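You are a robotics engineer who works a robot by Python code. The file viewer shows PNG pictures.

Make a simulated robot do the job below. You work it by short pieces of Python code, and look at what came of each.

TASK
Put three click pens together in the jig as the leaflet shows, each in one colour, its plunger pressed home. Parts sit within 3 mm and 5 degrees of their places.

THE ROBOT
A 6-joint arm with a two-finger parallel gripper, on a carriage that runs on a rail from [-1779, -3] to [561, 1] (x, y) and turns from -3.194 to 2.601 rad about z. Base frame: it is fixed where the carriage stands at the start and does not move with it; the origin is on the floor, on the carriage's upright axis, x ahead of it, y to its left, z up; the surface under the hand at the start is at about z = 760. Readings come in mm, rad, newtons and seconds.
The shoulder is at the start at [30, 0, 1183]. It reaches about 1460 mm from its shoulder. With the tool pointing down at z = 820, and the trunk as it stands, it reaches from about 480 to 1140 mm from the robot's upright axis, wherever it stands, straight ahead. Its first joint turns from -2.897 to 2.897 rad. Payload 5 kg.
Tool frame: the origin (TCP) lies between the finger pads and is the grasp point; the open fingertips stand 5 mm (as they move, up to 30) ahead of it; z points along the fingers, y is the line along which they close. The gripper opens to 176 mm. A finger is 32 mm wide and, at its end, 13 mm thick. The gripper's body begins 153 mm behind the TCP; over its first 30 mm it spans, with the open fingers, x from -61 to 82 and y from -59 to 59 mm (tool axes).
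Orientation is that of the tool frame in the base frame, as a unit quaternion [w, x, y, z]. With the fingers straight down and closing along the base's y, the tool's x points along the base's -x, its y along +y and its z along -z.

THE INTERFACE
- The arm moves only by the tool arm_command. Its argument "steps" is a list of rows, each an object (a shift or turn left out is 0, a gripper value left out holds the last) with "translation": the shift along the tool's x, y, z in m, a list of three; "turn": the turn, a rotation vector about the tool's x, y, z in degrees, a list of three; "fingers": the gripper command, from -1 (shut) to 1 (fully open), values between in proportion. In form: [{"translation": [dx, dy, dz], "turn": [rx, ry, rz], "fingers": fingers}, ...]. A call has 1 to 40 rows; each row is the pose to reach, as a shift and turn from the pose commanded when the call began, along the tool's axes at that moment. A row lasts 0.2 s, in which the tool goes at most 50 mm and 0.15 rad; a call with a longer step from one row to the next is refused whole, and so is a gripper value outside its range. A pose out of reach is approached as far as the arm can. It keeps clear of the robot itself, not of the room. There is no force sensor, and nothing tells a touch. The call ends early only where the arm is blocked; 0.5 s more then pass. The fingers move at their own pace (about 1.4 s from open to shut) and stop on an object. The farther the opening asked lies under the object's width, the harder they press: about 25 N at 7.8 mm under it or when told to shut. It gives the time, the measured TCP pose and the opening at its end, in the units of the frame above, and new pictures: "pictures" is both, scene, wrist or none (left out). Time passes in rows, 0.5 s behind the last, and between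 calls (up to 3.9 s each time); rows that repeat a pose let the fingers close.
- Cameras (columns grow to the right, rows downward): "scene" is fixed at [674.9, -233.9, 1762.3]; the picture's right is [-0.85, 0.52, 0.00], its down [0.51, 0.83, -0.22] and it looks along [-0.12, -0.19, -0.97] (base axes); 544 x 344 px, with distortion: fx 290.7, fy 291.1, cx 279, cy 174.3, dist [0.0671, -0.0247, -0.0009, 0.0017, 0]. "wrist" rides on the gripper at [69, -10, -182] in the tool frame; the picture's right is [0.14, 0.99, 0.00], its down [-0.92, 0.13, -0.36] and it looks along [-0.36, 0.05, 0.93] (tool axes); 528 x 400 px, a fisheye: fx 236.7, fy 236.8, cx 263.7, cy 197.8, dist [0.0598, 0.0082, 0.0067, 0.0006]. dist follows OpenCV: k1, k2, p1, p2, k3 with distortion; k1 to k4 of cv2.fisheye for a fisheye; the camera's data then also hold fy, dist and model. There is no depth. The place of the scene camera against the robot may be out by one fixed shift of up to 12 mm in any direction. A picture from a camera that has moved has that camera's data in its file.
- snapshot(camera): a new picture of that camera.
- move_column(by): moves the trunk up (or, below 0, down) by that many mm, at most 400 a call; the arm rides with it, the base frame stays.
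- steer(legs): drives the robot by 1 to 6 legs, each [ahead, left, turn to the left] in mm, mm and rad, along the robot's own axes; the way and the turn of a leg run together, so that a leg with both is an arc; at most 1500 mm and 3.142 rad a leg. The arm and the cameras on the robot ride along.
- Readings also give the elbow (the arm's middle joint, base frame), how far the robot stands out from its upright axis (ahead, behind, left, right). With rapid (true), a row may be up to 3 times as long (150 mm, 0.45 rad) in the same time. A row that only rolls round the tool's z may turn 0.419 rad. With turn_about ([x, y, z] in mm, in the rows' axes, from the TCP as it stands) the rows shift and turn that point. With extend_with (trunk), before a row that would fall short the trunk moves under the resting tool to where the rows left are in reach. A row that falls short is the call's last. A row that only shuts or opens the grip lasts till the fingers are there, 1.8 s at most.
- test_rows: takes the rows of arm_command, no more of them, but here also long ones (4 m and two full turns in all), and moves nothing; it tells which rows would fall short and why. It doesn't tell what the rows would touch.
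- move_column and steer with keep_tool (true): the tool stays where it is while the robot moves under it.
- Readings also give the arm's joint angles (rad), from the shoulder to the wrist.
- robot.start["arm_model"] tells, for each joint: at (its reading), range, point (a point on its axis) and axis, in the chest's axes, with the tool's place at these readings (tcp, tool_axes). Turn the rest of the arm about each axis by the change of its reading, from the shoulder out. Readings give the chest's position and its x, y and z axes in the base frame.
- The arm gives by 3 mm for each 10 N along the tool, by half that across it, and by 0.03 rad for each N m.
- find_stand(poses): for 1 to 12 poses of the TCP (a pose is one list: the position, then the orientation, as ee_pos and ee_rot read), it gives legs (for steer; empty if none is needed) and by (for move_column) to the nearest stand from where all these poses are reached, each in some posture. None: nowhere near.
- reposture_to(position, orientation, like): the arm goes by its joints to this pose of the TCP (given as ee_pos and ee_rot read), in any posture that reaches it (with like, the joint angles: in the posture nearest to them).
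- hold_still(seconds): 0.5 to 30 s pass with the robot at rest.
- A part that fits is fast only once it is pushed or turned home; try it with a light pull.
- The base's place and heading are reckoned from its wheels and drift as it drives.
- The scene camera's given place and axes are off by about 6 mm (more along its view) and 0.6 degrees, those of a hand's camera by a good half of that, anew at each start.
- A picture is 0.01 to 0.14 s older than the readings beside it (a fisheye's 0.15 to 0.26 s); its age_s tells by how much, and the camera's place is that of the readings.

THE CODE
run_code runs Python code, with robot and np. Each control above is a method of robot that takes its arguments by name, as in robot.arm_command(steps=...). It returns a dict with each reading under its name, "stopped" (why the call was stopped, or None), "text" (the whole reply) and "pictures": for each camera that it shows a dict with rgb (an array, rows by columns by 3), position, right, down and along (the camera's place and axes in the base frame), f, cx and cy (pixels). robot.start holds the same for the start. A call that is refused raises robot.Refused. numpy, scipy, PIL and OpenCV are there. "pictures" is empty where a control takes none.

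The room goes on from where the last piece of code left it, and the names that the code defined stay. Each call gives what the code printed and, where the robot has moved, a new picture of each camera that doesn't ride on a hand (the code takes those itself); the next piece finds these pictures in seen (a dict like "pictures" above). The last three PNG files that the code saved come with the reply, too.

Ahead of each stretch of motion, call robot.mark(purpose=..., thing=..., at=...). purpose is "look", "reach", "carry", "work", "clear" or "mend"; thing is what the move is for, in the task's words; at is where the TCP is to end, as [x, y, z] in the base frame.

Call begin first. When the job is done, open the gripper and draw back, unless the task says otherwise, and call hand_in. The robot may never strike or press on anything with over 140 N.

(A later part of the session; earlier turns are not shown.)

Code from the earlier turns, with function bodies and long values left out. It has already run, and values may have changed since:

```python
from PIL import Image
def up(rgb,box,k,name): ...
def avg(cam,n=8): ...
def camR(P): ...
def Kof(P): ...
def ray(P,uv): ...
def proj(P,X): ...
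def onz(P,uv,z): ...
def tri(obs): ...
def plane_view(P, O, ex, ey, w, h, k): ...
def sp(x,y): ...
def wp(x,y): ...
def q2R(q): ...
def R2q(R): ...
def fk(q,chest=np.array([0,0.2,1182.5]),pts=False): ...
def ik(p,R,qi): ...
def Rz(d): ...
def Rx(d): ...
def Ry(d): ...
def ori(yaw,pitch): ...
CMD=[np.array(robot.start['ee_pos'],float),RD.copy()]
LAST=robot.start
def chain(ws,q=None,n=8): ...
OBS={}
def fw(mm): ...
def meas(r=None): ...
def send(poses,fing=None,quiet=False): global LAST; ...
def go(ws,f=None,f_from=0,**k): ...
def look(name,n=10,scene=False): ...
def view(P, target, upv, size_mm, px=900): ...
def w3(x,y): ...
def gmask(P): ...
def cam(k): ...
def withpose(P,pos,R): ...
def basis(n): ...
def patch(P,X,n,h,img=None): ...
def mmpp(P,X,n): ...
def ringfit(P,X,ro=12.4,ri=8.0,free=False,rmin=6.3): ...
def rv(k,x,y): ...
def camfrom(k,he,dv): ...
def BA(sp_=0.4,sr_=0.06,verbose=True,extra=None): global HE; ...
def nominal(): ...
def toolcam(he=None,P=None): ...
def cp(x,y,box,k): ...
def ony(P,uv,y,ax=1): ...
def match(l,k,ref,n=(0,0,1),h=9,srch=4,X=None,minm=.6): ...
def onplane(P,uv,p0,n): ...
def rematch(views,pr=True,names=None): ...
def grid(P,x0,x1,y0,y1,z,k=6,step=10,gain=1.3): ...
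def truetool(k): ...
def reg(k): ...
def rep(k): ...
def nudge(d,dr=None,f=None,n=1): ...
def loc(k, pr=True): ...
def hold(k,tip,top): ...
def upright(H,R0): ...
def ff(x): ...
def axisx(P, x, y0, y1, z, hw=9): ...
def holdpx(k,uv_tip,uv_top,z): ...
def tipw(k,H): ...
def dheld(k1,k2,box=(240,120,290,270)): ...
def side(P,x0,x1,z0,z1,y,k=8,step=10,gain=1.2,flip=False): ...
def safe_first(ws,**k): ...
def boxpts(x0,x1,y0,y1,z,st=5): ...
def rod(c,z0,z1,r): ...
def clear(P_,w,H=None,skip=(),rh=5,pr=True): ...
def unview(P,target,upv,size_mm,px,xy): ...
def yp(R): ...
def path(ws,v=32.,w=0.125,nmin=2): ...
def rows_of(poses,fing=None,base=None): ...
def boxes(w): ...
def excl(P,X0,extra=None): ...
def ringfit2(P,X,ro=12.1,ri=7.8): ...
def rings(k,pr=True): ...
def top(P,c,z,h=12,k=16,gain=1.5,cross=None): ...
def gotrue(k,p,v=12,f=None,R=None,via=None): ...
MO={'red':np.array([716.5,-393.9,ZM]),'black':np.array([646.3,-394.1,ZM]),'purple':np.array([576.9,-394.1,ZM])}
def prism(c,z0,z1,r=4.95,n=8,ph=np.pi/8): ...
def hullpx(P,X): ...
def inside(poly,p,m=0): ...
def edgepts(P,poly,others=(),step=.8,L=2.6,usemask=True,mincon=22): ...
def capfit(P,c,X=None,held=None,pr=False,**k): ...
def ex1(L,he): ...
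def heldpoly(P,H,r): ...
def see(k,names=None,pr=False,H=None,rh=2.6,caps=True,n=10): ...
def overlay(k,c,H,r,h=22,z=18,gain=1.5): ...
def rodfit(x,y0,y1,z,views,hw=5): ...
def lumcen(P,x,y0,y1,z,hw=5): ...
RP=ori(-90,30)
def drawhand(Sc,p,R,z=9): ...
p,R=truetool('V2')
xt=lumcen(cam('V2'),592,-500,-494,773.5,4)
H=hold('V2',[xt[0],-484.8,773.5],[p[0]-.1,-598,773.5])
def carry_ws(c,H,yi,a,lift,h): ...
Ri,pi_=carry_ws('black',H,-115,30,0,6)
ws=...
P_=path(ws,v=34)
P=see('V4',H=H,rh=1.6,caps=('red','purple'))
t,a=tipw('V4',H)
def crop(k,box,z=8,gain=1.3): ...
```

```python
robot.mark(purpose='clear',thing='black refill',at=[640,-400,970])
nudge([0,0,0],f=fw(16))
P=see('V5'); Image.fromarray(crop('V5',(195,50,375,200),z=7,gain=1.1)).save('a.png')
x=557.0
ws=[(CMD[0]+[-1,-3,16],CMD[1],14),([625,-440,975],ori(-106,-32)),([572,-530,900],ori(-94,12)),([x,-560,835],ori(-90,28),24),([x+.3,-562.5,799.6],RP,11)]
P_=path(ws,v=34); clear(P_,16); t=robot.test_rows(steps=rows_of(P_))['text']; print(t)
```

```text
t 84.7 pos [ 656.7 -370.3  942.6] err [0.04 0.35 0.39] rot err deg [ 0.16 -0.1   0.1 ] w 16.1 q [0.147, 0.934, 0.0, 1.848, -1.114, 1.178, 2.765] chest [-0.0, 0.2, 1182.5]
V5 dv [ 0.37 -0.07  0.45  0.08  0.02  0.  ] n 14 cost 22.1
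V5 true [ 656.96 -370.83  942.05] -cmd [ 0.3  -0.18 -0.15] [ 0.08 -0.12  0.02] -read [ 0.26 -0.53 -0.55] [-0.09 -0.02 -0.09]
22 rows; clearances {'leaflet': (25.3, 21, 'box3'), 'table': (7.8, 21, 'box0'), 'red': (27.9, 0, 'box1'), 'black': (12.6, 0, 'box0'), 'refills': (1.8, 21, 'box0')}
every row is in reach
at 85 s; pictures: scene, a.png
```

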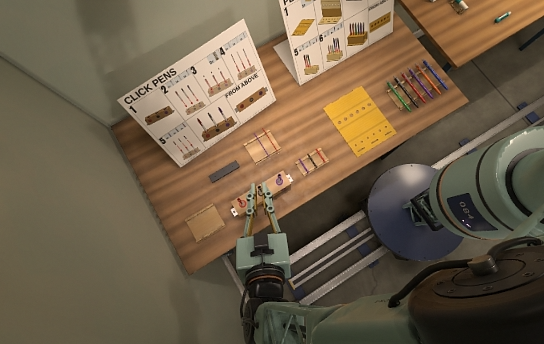

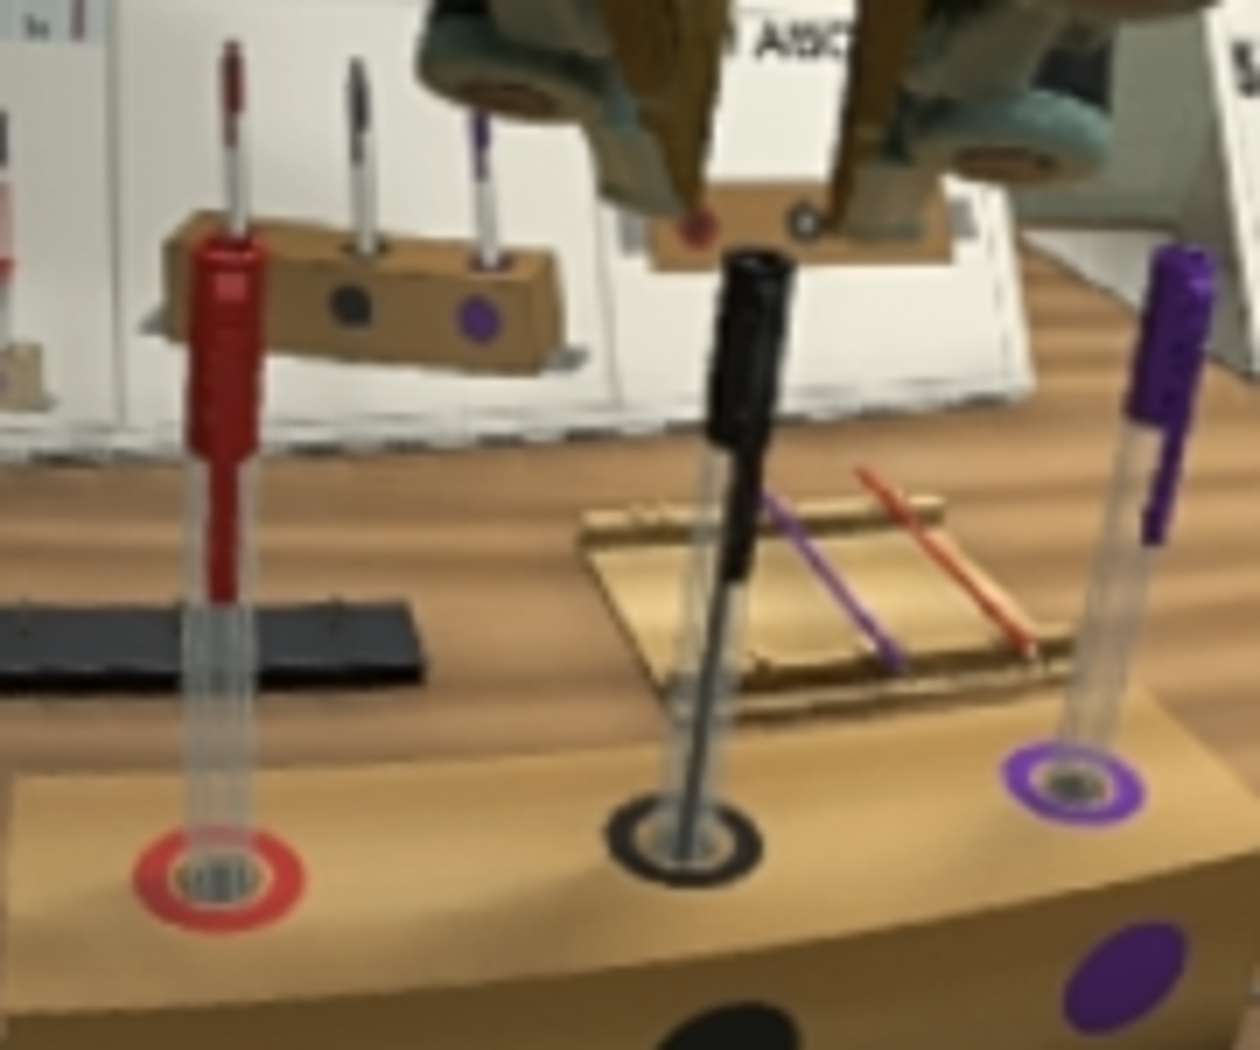

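```python
def vv(k,t,s=(100,60),px=1500,g=1.5): return np.clip(view(cam(k),t,[0,0,1],s,px)*g,0,255).astype(np.uint8)
Image.fromarray(np.vstack([vv('V1',[437,-410,773.5]),vv('V2',[437,-410,773.5])])).save('a.png')
Image.fromarray(np.vstack([vv('K5',[437,-400,773.5],(100,40)),vv('P5',[437,-400,773.5],(100,40)),vv('V5',[437,-400,773.5],(100,40))])).save('b.png')
```

```text
at 85 s; pictures: a.png, b.png
```

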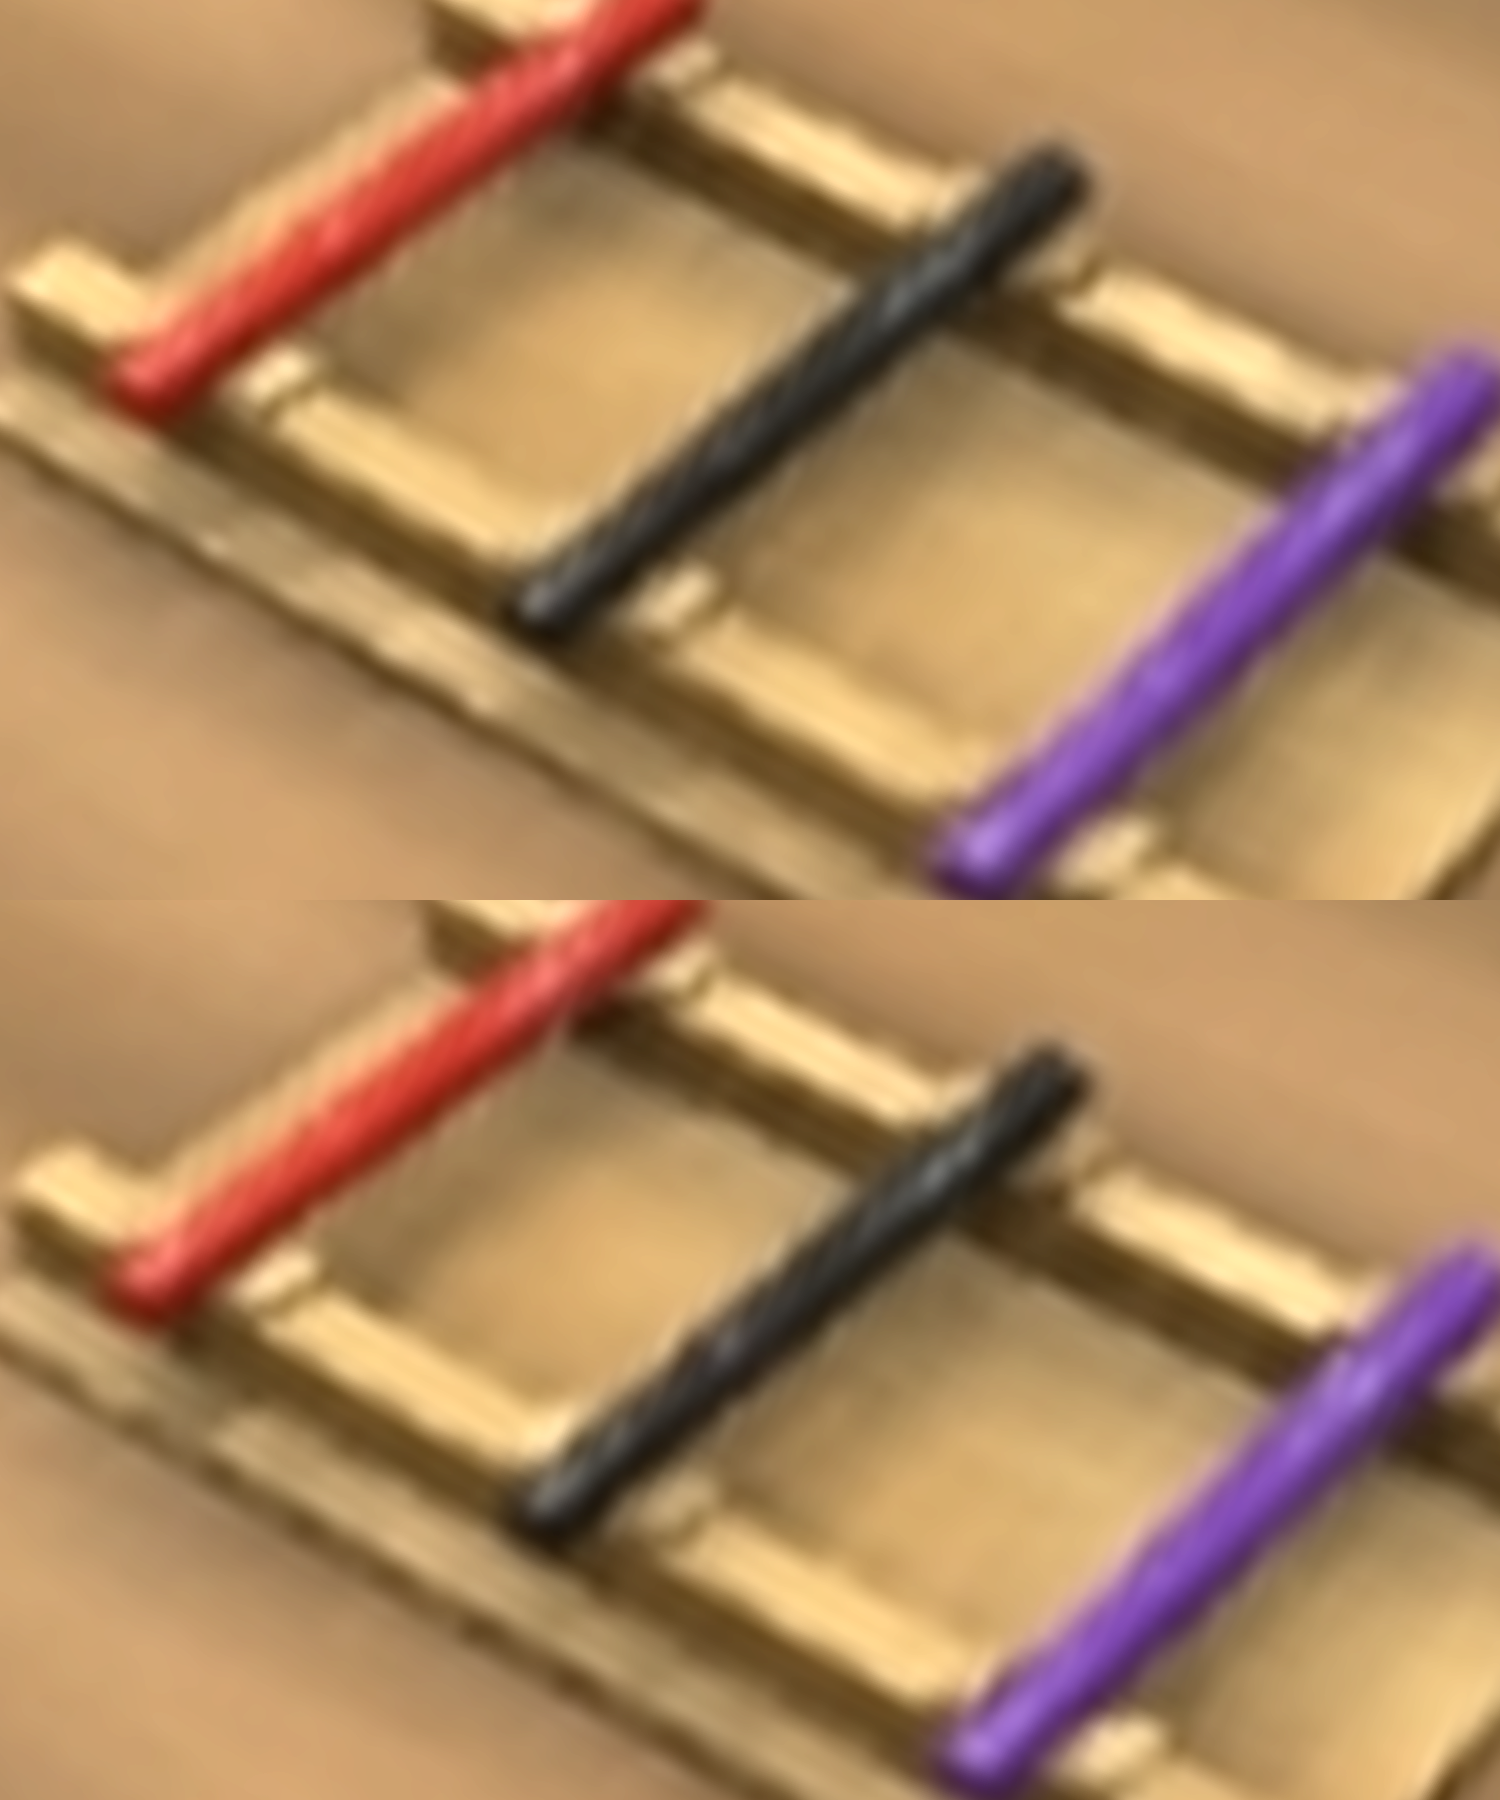

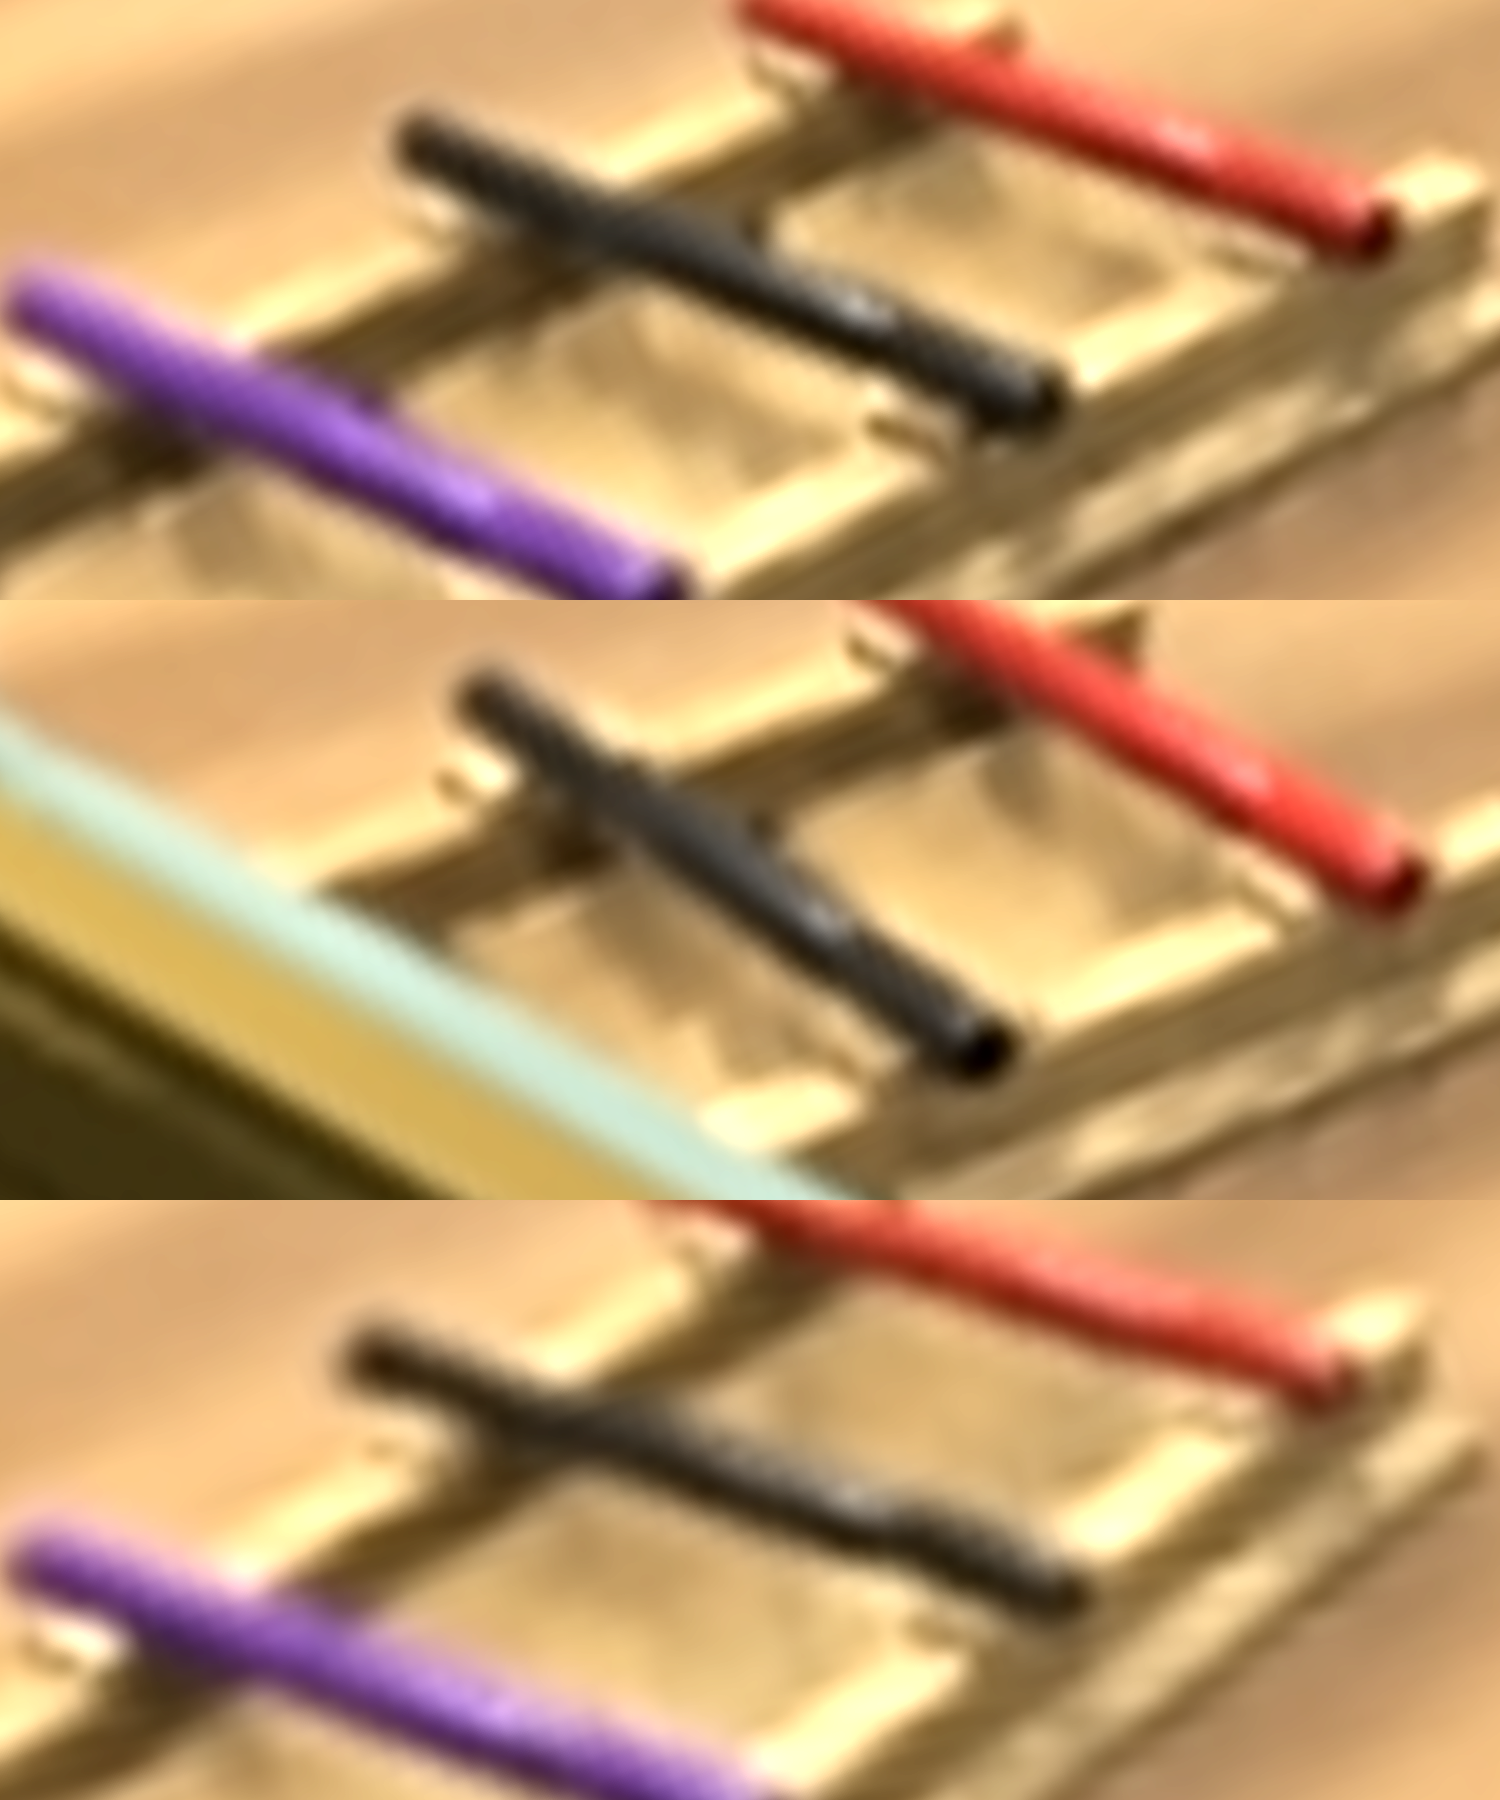

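```python
robot.mark(purpose='reach',thing='purple refill',at=[557,-562,800])
send(P_)
P=see('W1'); p,R=truetool('W1'); cn=p+R@[-15.4,0,28]; print('corner',cn)
xr=[lumcen(cam('W1'),557,y,y+6,773.5,4) for y in (-545,-525,-499)]; print(xr)
Image.fromarray(grid(cam('W1'),505,605,-610,-475,773.5,6,gain=1.2)).save('b.png')
```

```text
t 89.4 pos [ 556.9 -562.2  799.9] err [-0.4  0.3  0.3] rot err deg [-0.08  0.19  0.22] w 16.1 q [0.942, 1.082, 0.0, 1.452, 0.337, 1.07, 0.394] chest [-0.0, 0.3, 1182.5]
W1 dv [ 0.65 -0.45  0.5   0.04 -0.03  0.14] n 10 cost 16.2
W1 true [ 557.85 -561.88  801.21] -cmd [0.55 0.62 1.61] [0.01 0.23 0.26] -read [0.95 0.32 1.31] [0.09 0.03 0.04]
corner [ 557.72 -561.21  769.26]
[(np.float64(556.9), np.float64(2.7)), (np.float64(556.9), np.float64(2.9)), (np.float64(556.85), np.float64(3.2))]
at 89 s; pictures: scene, b.png
```

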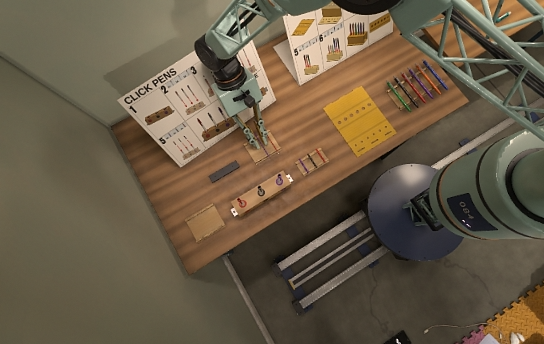

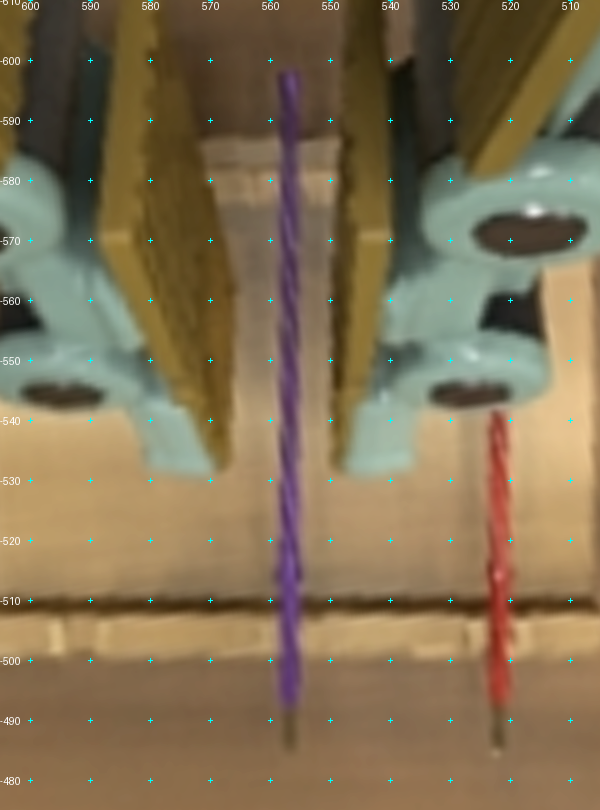

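```python
send([(CMD[0]+[-.5,0,-1.0],CMD[1])]*2,[None,-1])
P=see('W2'); p,R=truetool('W2'); cn=p+R@[-15.4,0,28]; print('corner',cn)
assert 2.3<LAST['gripper_width']<4.2
xt=lumcen(cam('W2'),557,-500,-494,773.5,4); print(xt)
H=hold('W2',[xt[0],-484.8,773.5],[cn[0]-(xt[0]-cn[0])*.48,-598,773.5])
Ri,pi_=carry_ws('purple',H,-120,30,0,6); print(pi_)
ws=[(CMD[0]+[0,2,30],RP,20),([562,-535,910],ori(-95,8)),([575,-450,1010],ori(-108,-30)),(pi_+[-2,-6,22],ori(-119,-57)),(pi_,Ri,8)]
P_=path(ws,v=34); cl=clear(P_,3,H,rh=1.6); t=robot.test_rows(steps=rows_of(P_))['text']; print(t)
if 'every row' in t and min(v[0] for v in cl.values())>3:
    robot.mark(purpose='carry',thing='purple refill',at=[589,-372,942])
    send(P_)
    P=see('W3',H=H,rh=1.6); t,a=tipw('W3',H); print(t-MO['purple'],a); Image.fromarray(overlay('W3','purple',H,.8,gain=1.1)).save('b.png')
```

```text
t 90.2 pos [ 557.1 -560.8  798.8] err [0.3 1.7 0.2] rot err deg [-0.16  0.11  0.2 ] w 2.5 q [0.942, 1.082, 0.0, 1.456, 0.337, 1.066, 0.393] chest [-0.0, 0.2, 1182.5]
W2 dv [ 0.47 -0.08  0.1  -0.01 -0.08  0.09] n 11 cost 24.2
W2 true [ 556.81 -561.57  798.73] -cmd [0.01 0.93 0.13] [-0.16  0.19  0.23] -read [-0.29 -0.77 -0.07] [-0.    0.08  0.03]
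corner [ 556.7  -560.99  766.77]
(np.float64(556.85), np.float64(3.4))
tip [54.03  0.43 60.08] top [-44.16  -0.24   3.75]
[ 589.34 -372.2   990.66]
21 rows; clearances {'leaflet': (28.7, 0, 'box3'), 'table': (13.8, 0, 'box0'), 'purple': (6.4, 20, 'held'), 'refills': (6.1, 0, 'held')}
every row is in reach
t 94.9 pos [ 590.  -373.5  990.7] err [ 0.66 -1.3   0.04] rot err deg [-0.1   0.06  0.05] w 2.5 q [0.173, 0.841, 0.0, 1.957, -1.066, 1.197, 2.789] chest [0.1, 0.2, 1182.5]
W3 dv [ 0.46 -0.18  0.57 -0.14  0.09 -0.03] n 21 cost 38.4
W3 true [ 589.43 -373.02  990.71] -cmd [ 0.1  -0.83  0.05] [-0.27  0.04 -0.08] -read [-0.57  0.48  0.01] [-0.17 -0.02 -0.13]
[ 0.01 -1.17  6.16] [-0. -0. -1.]
at 95 s; pictures: scene, b.png
```

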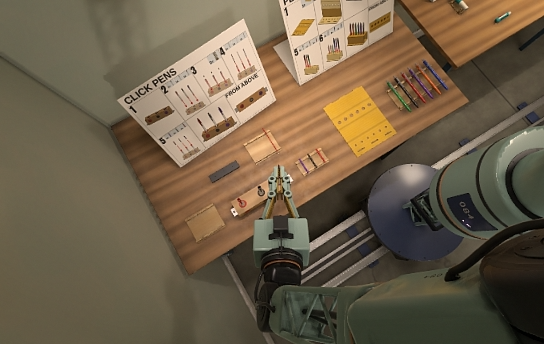

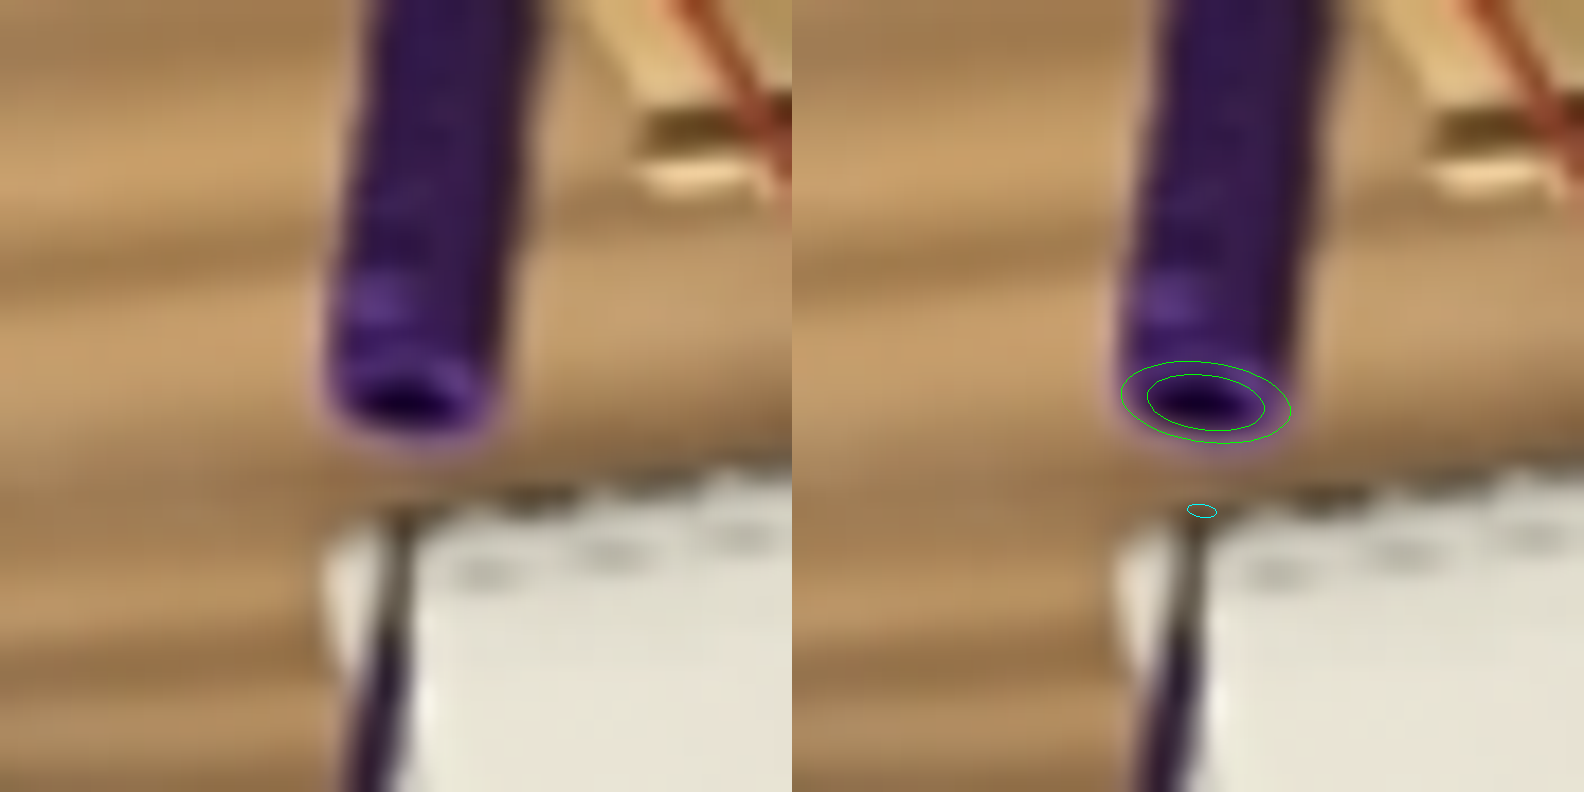

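```python
go([(CMD[0]+[.2,1.0,-4],CMD[1],4.5),(CMD[0]+[.2,1.0,-13],CMD[1],4.5),(CMD[0]+[.2,1.0,-48.5],CMD[1],10)])
P=see('W4',H=H,rh=1.6,caps=('red','black')); t,a=tipw('W4',H); print(t-MO['purple'],a)
Image.fromarray(crop('W4',(225,50,315,200),z=7)).save('a.png')
```

```text
t 96.9 pos [ 589.1 -370.5  943.3] err [-0.44  0.7   1.14] rot err deg [-0.1   0.06  0.05] w 2.5 q [0.171, 0.908, 0.0, 1.95, -1.086, 1.168, 2.847] chest [-0.0, 0.3, 1182.5]
W4 dv [-0.32  0.34 -0.49 -0.13  0.16 -0.08] n 16 cost 38.1
W4 true [ 589.57 -371.71  942.66] -cmd [ 0.03 -0.52  0.51] [-0.26  0.08 -0.07] -read [ 0.47 -1.21 -0.64] [-0.15  0.03 -0.12]
[  0.1    0.16 -41.88] [-0. -0. -1.]
at 97 s; pictures: scene, a.png
```

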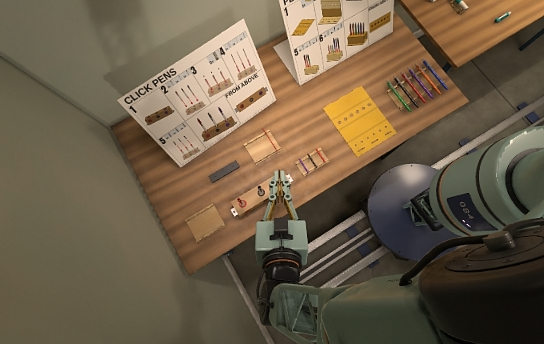

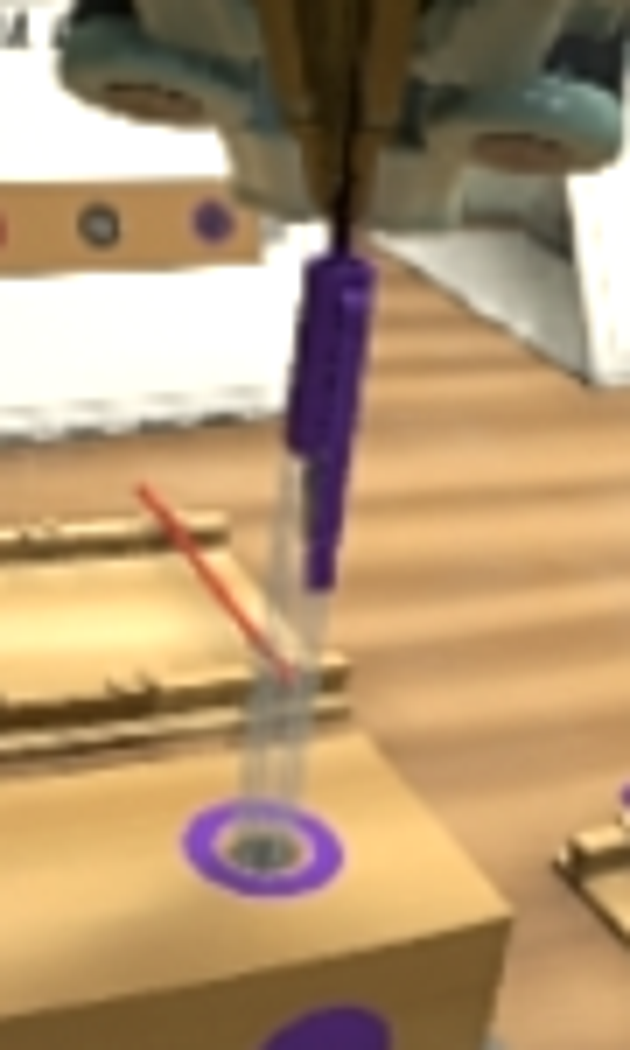

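```python
robot.mark(purpose='clear',thing='purple refill',at=[580,-400,970])
nudge([0,0,0],f=fw(16))
P=see('W5'); Image.fromarray(crop('W5',(225,50,405,200),z=7,gain=1.1)).save('a.png')
x=522.0
ws=[(CMD[0]+[-1,-3,16],CMD[1],14),([565,-440,975],ori(-109,-32)),([532,-530,900],ori(-95,12)),([x,-560,835],ori(-90,28),24),([x,-562.5,798.8],RP,11)]
P_=path(ws,v=34); clear(P_,16); t=robot.test_rows(steps=rows_of(P_))['text']; print(t)
```

```text
t 97.4 pos [ 589.1 -370.5  943.3] err [-0.44  0.7   1.14] rot err deg [ 0.14 -0.16 -0.04] w 16.0 q [0.173, 0.906, 0.0, 1.95, -1.084, 1.164, 2.843] chest [-0.0, 0.3, 1182.5]
W5 dv [ 0.65 -0.17  0.6   0.01  0.02  0.01] n 17 cost 31.6
W5 true [ 589.72 -371.61  942.45] -cmd [ 0.19 -0.41  0.29] [ 0.1  -0.14 -0.08] -read [ 0.62 -1.11 -0.85] [-0.04  0.03 -0.04]
22 rows; clearances {'leaflet': (28.3, 21, 'box3'), 'table': (7.1, 21, 'box0'), 'black': (25.8, 0, 'box1'), 'purple': (12.8, 0, 'box0'), 'refills': (1.2, 21, 'box0')}
every row is in reach
at 97 s; pictures: scene, a.png
```

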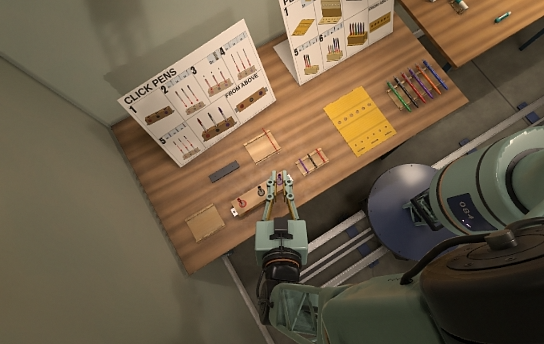

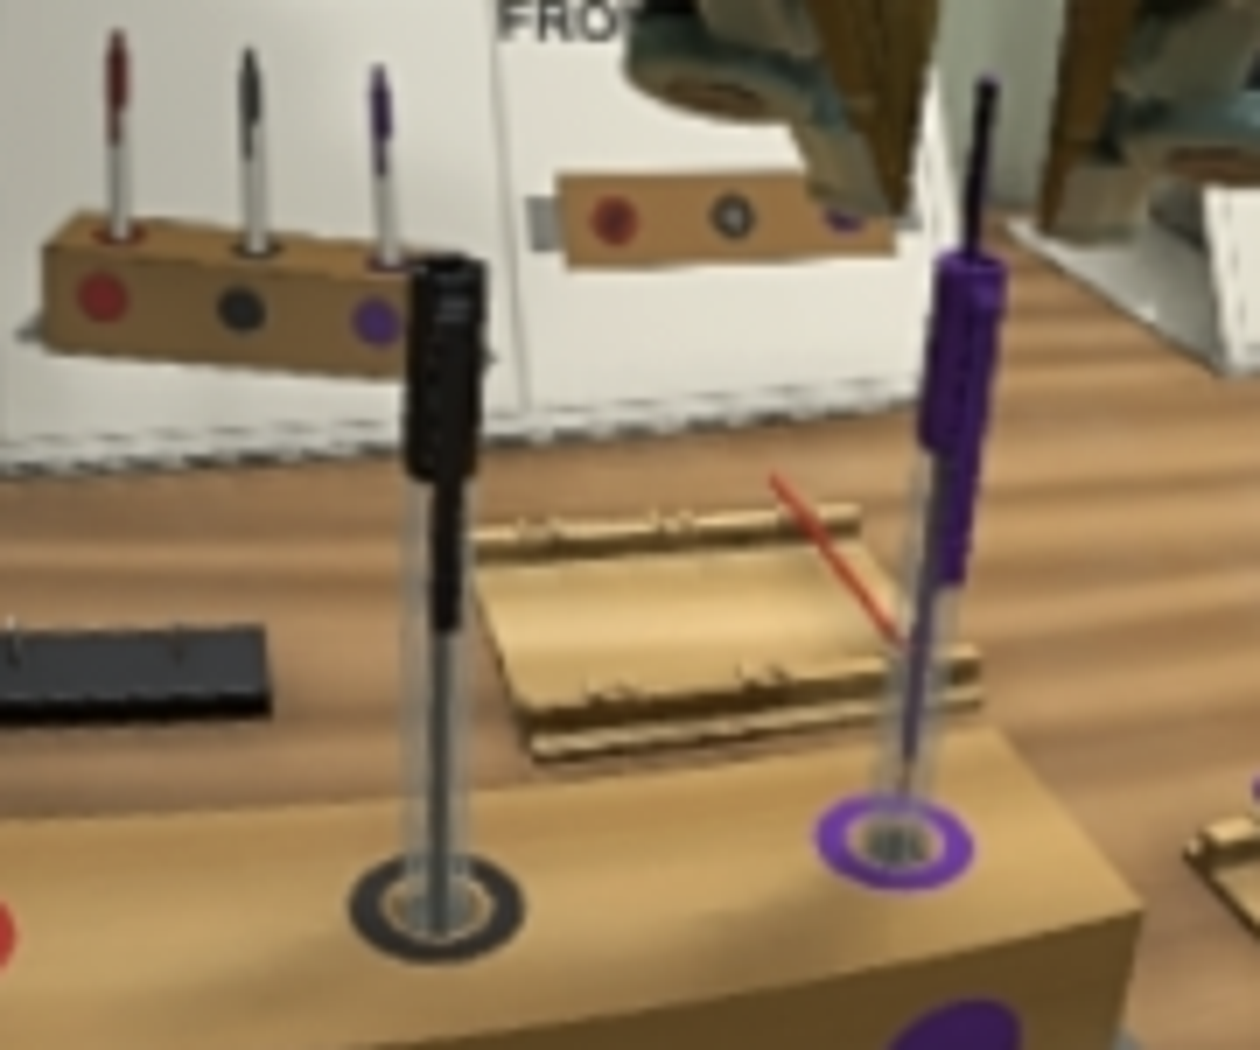

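```python
P=see('W6'); print(np.abs(OBS['W6']['rgb'].astype(float)-OBS['W5']['rgb']).mean()); Image.fromarray(crop('W6',(225,50,405,200),z=7,gain=1.1)).save('a.png')
```

```text
W6 dv [ 0.65 -0.17  0.6   0.01  0.02  0.01] n 17 cost 31.5
W6 true [ 589.72 -371.61  942.45] -cmd [ 0.19 -0.41  0.3 ] [ 0.1  -0.14 -0.08] -read [ 0.62 -1.11 -0.85] [-0.04  0.03 -0.04]
2.1460306186868685
at 97 s; pictures: a.png
```

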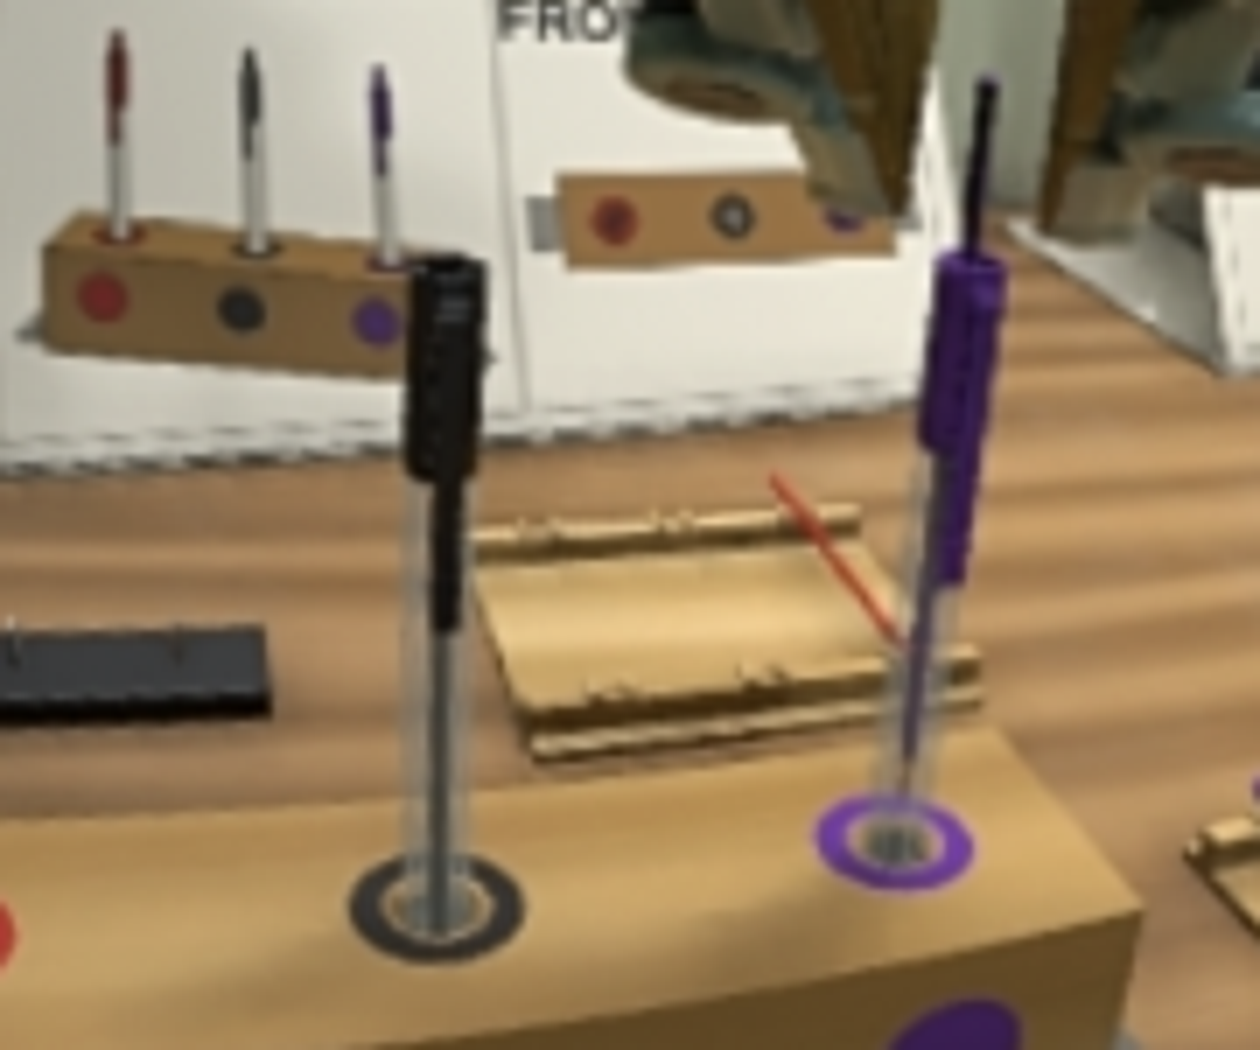

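```python
LAST=robot.hold_still(seconds=0.5)
P=see('W6'); Image.fromarray(crop('W6',(225,50,405,200),z=7,gain=1.1)).save('a.png')
```

```text
W6 dv [ 0.72 -0.07  1.03  0.02  0.   -0.01] n 17 cost 38.5
W6 true [ 589.74 -371.58  942.78] -cmd [ 0.2  -0.38  0.63] [ 0.1  -0.14 -0.1 ] -read [ 0.64 -0.98 -0.52] [-0.04  0.02 -0.06]
at 98 s; pictures: scene, a.png
```

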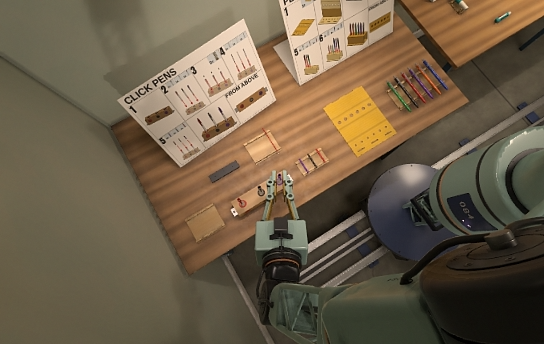

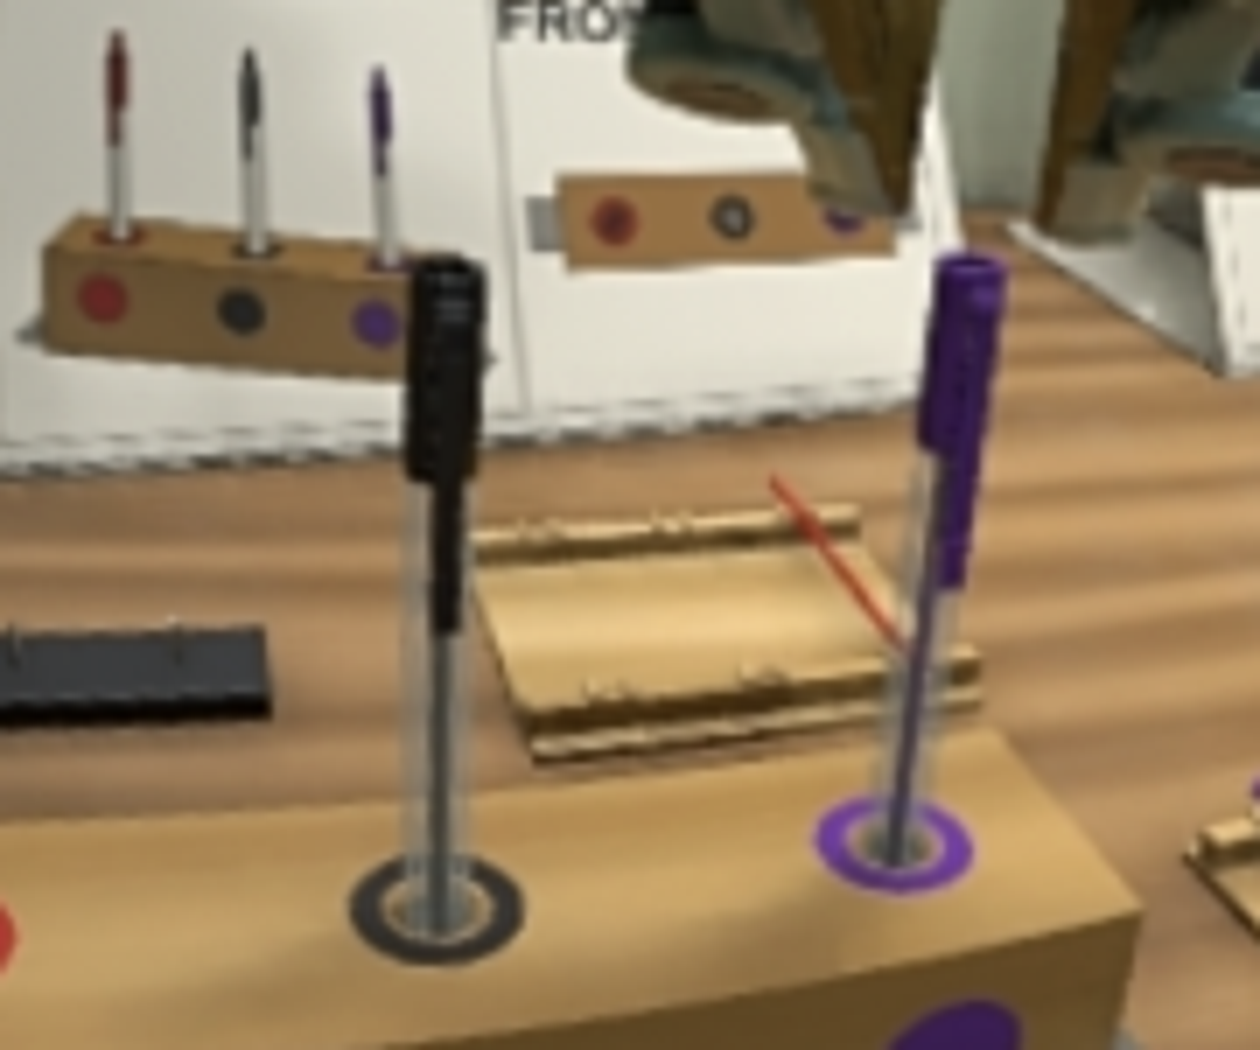

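```python
robot.mark(purpose='reach',thing='red refill',at=[522,-562,799])
send(P_+[P_[-1]])
P=see('X1'); p,R=truetool('X1'); cn=p+R@[-15.4,0,28]; print('corner',cn)
xr=[lumcen(cam('X1'),522,y,y+6,773.5,4) for y in (-545,-525,-499)]; print(xr)
Image.fromarray(grid(cam('X1'),495,560,-610,-475,773.5,6,gain=1.2)).save('b.png')
```

```text
t 102.8 pos [ 522.3 -561.6  798.1] err [ 0.3  0.9 -0.7] rot err deg [-0.18  0.18 -0.04] w 16.0 q [0.976, 1.063, 0.0, 1.517, 0.328, 1.031, 0.36] chest [-0.1, 0.3, 1182.5]
X1 dv [ 0.94 -1.39  0.26  0.04  0.07  0.11] n 11 cost 26.7
X1 true [ 522.02 -562.18  798.46] -cmd [ 0.02  0.32 -0.34] [-0.21  0.23  0.11] -read [-0.28 -0.58  0.36] [-0.03  0.05  0.15]
corner [ 521.9  -561.64  766.5 ]
[(np.float64(521.95), np.float64(2.8)), (np.float64(521.95), np.float64(3.2)), (np.float64(522.0), np.float64(3.3))]
at 103 s; pictures: scene, b.png
```

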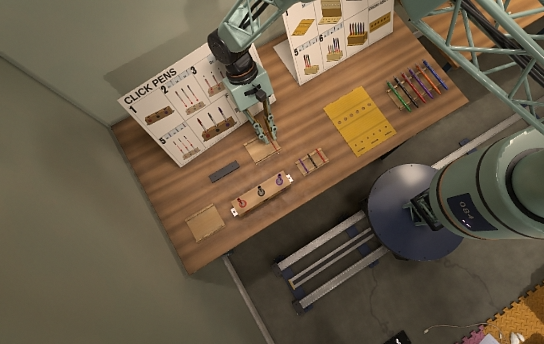

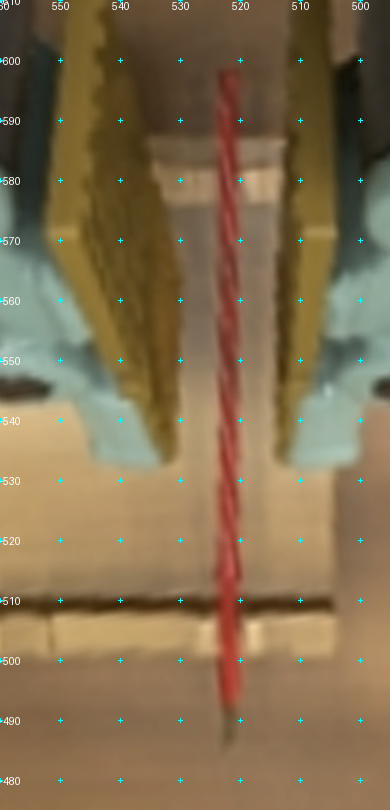

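```python
nudge([0,0,0],f=-1)
P=see('X2'); p,R=truetool('X2'); cn=p+R@[-15.4,0,28]; print('corner',cn)
assert 2.2<LAST['gripper_width']<4.2
xt=lumcen(cam('X2'),522,-500,-494,773.5,4); print(xt)
H=hold('X2',[xt[0],-484.8,773.5],[cn[0]-(xt[0]-cn[0])*.48,-598,773.5])
Ri,pi_=carry_ws('red',H,-110,30,0,6); print(pi_)
ws=[(CMD[0]+[0,2,30],RP,20),([560,-540,910],ori(-93,8)),([665,-455,1010],ori(-102,-30)),(pi_+[-4,-6,22],ori(-109,-57)),(pi_,Ri,8)]
P_=path(ws,v=34); cl=clear(P_,3,H,rh=1.6); t=robot.test_rows(steps=rows_of(P_))['text']; print(t)
if 'every row' in t and min(v[0] for v in cl.values())>3:
    robot.mark(purpose='carry',thing='red refill',at=[725,-371,942])
    send(P_+[P_[-1]])
    P=see('X3',H=H,rh=1.6); t,a=tipw('X3',H); print(t-MO['red'],a); Image.fromarray(overlay('X3','red',H,.8,gain=1.1)).save('b.png')
```

```text
t 103.5 pos [ 522.5 -561.4  798.5] err [ 0.5  1.1 -0.3] rot err deg [-0.08  0.08  0.02] w 2.7 q [0.977, 1.063, 0.0, 1.517, 0.332, 1.033, 0.356] chest [-0.0, 0.3, 1182.5]
X2 dv [ 0.69 -0.14 -0.36 -0.05 -0.03  0.03] n 11 cost 8.3
X2 true [ 521.96 -561.54  798.44] -cmd [-0.04  0.96 -0.36] [-0.07  0.05  0.11] -read [-0.54 -0.14 -0.06] [ 0.01 -0.03  0.09]
corner [ 521.93 -560.91  766.49]
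(np.float64(522.2), np.float64(3.3))
tip [54.06  0.41 59.9 ] top [-44.04  -0.21   3.42]
[ 724.69 -370.83  990.66]
21 rows; clearances {'leaflet': (32.0, 0, 'box3'), 'table': (13.8, 0, 'box0'), 'red': (6.0, 20, 'held'), 'refills': (6.7, 0, 'held')}
every row is in reach
t 108.0 pos [ 723.2 -369.8  988.1] err [-1.49  1.03 -2.56] rot err deg [-0.19  0.16  0.09] w 2.7 q [0.124, 0.906, 0.0, 1.747, -1.121, 1.218, 2.623] chest [-0.0, 0.2, 1182.5]
X3 dv [-0.85  0.4   0.96 -0.15  0.24  0.12] n 10 cost 26.5
X3 true [ 724.   -369.42  990.35] -cmd [-0.69  1.41 -0.32] [-0.3   0.25  0.12] -read [0.8  0.38 2.25] [-0.11  0.09  0.03]
[-0.97  0.99  5.85] [-0.   -0.01 -1.  ]
at 108 s; pictures: scene, b.png
```

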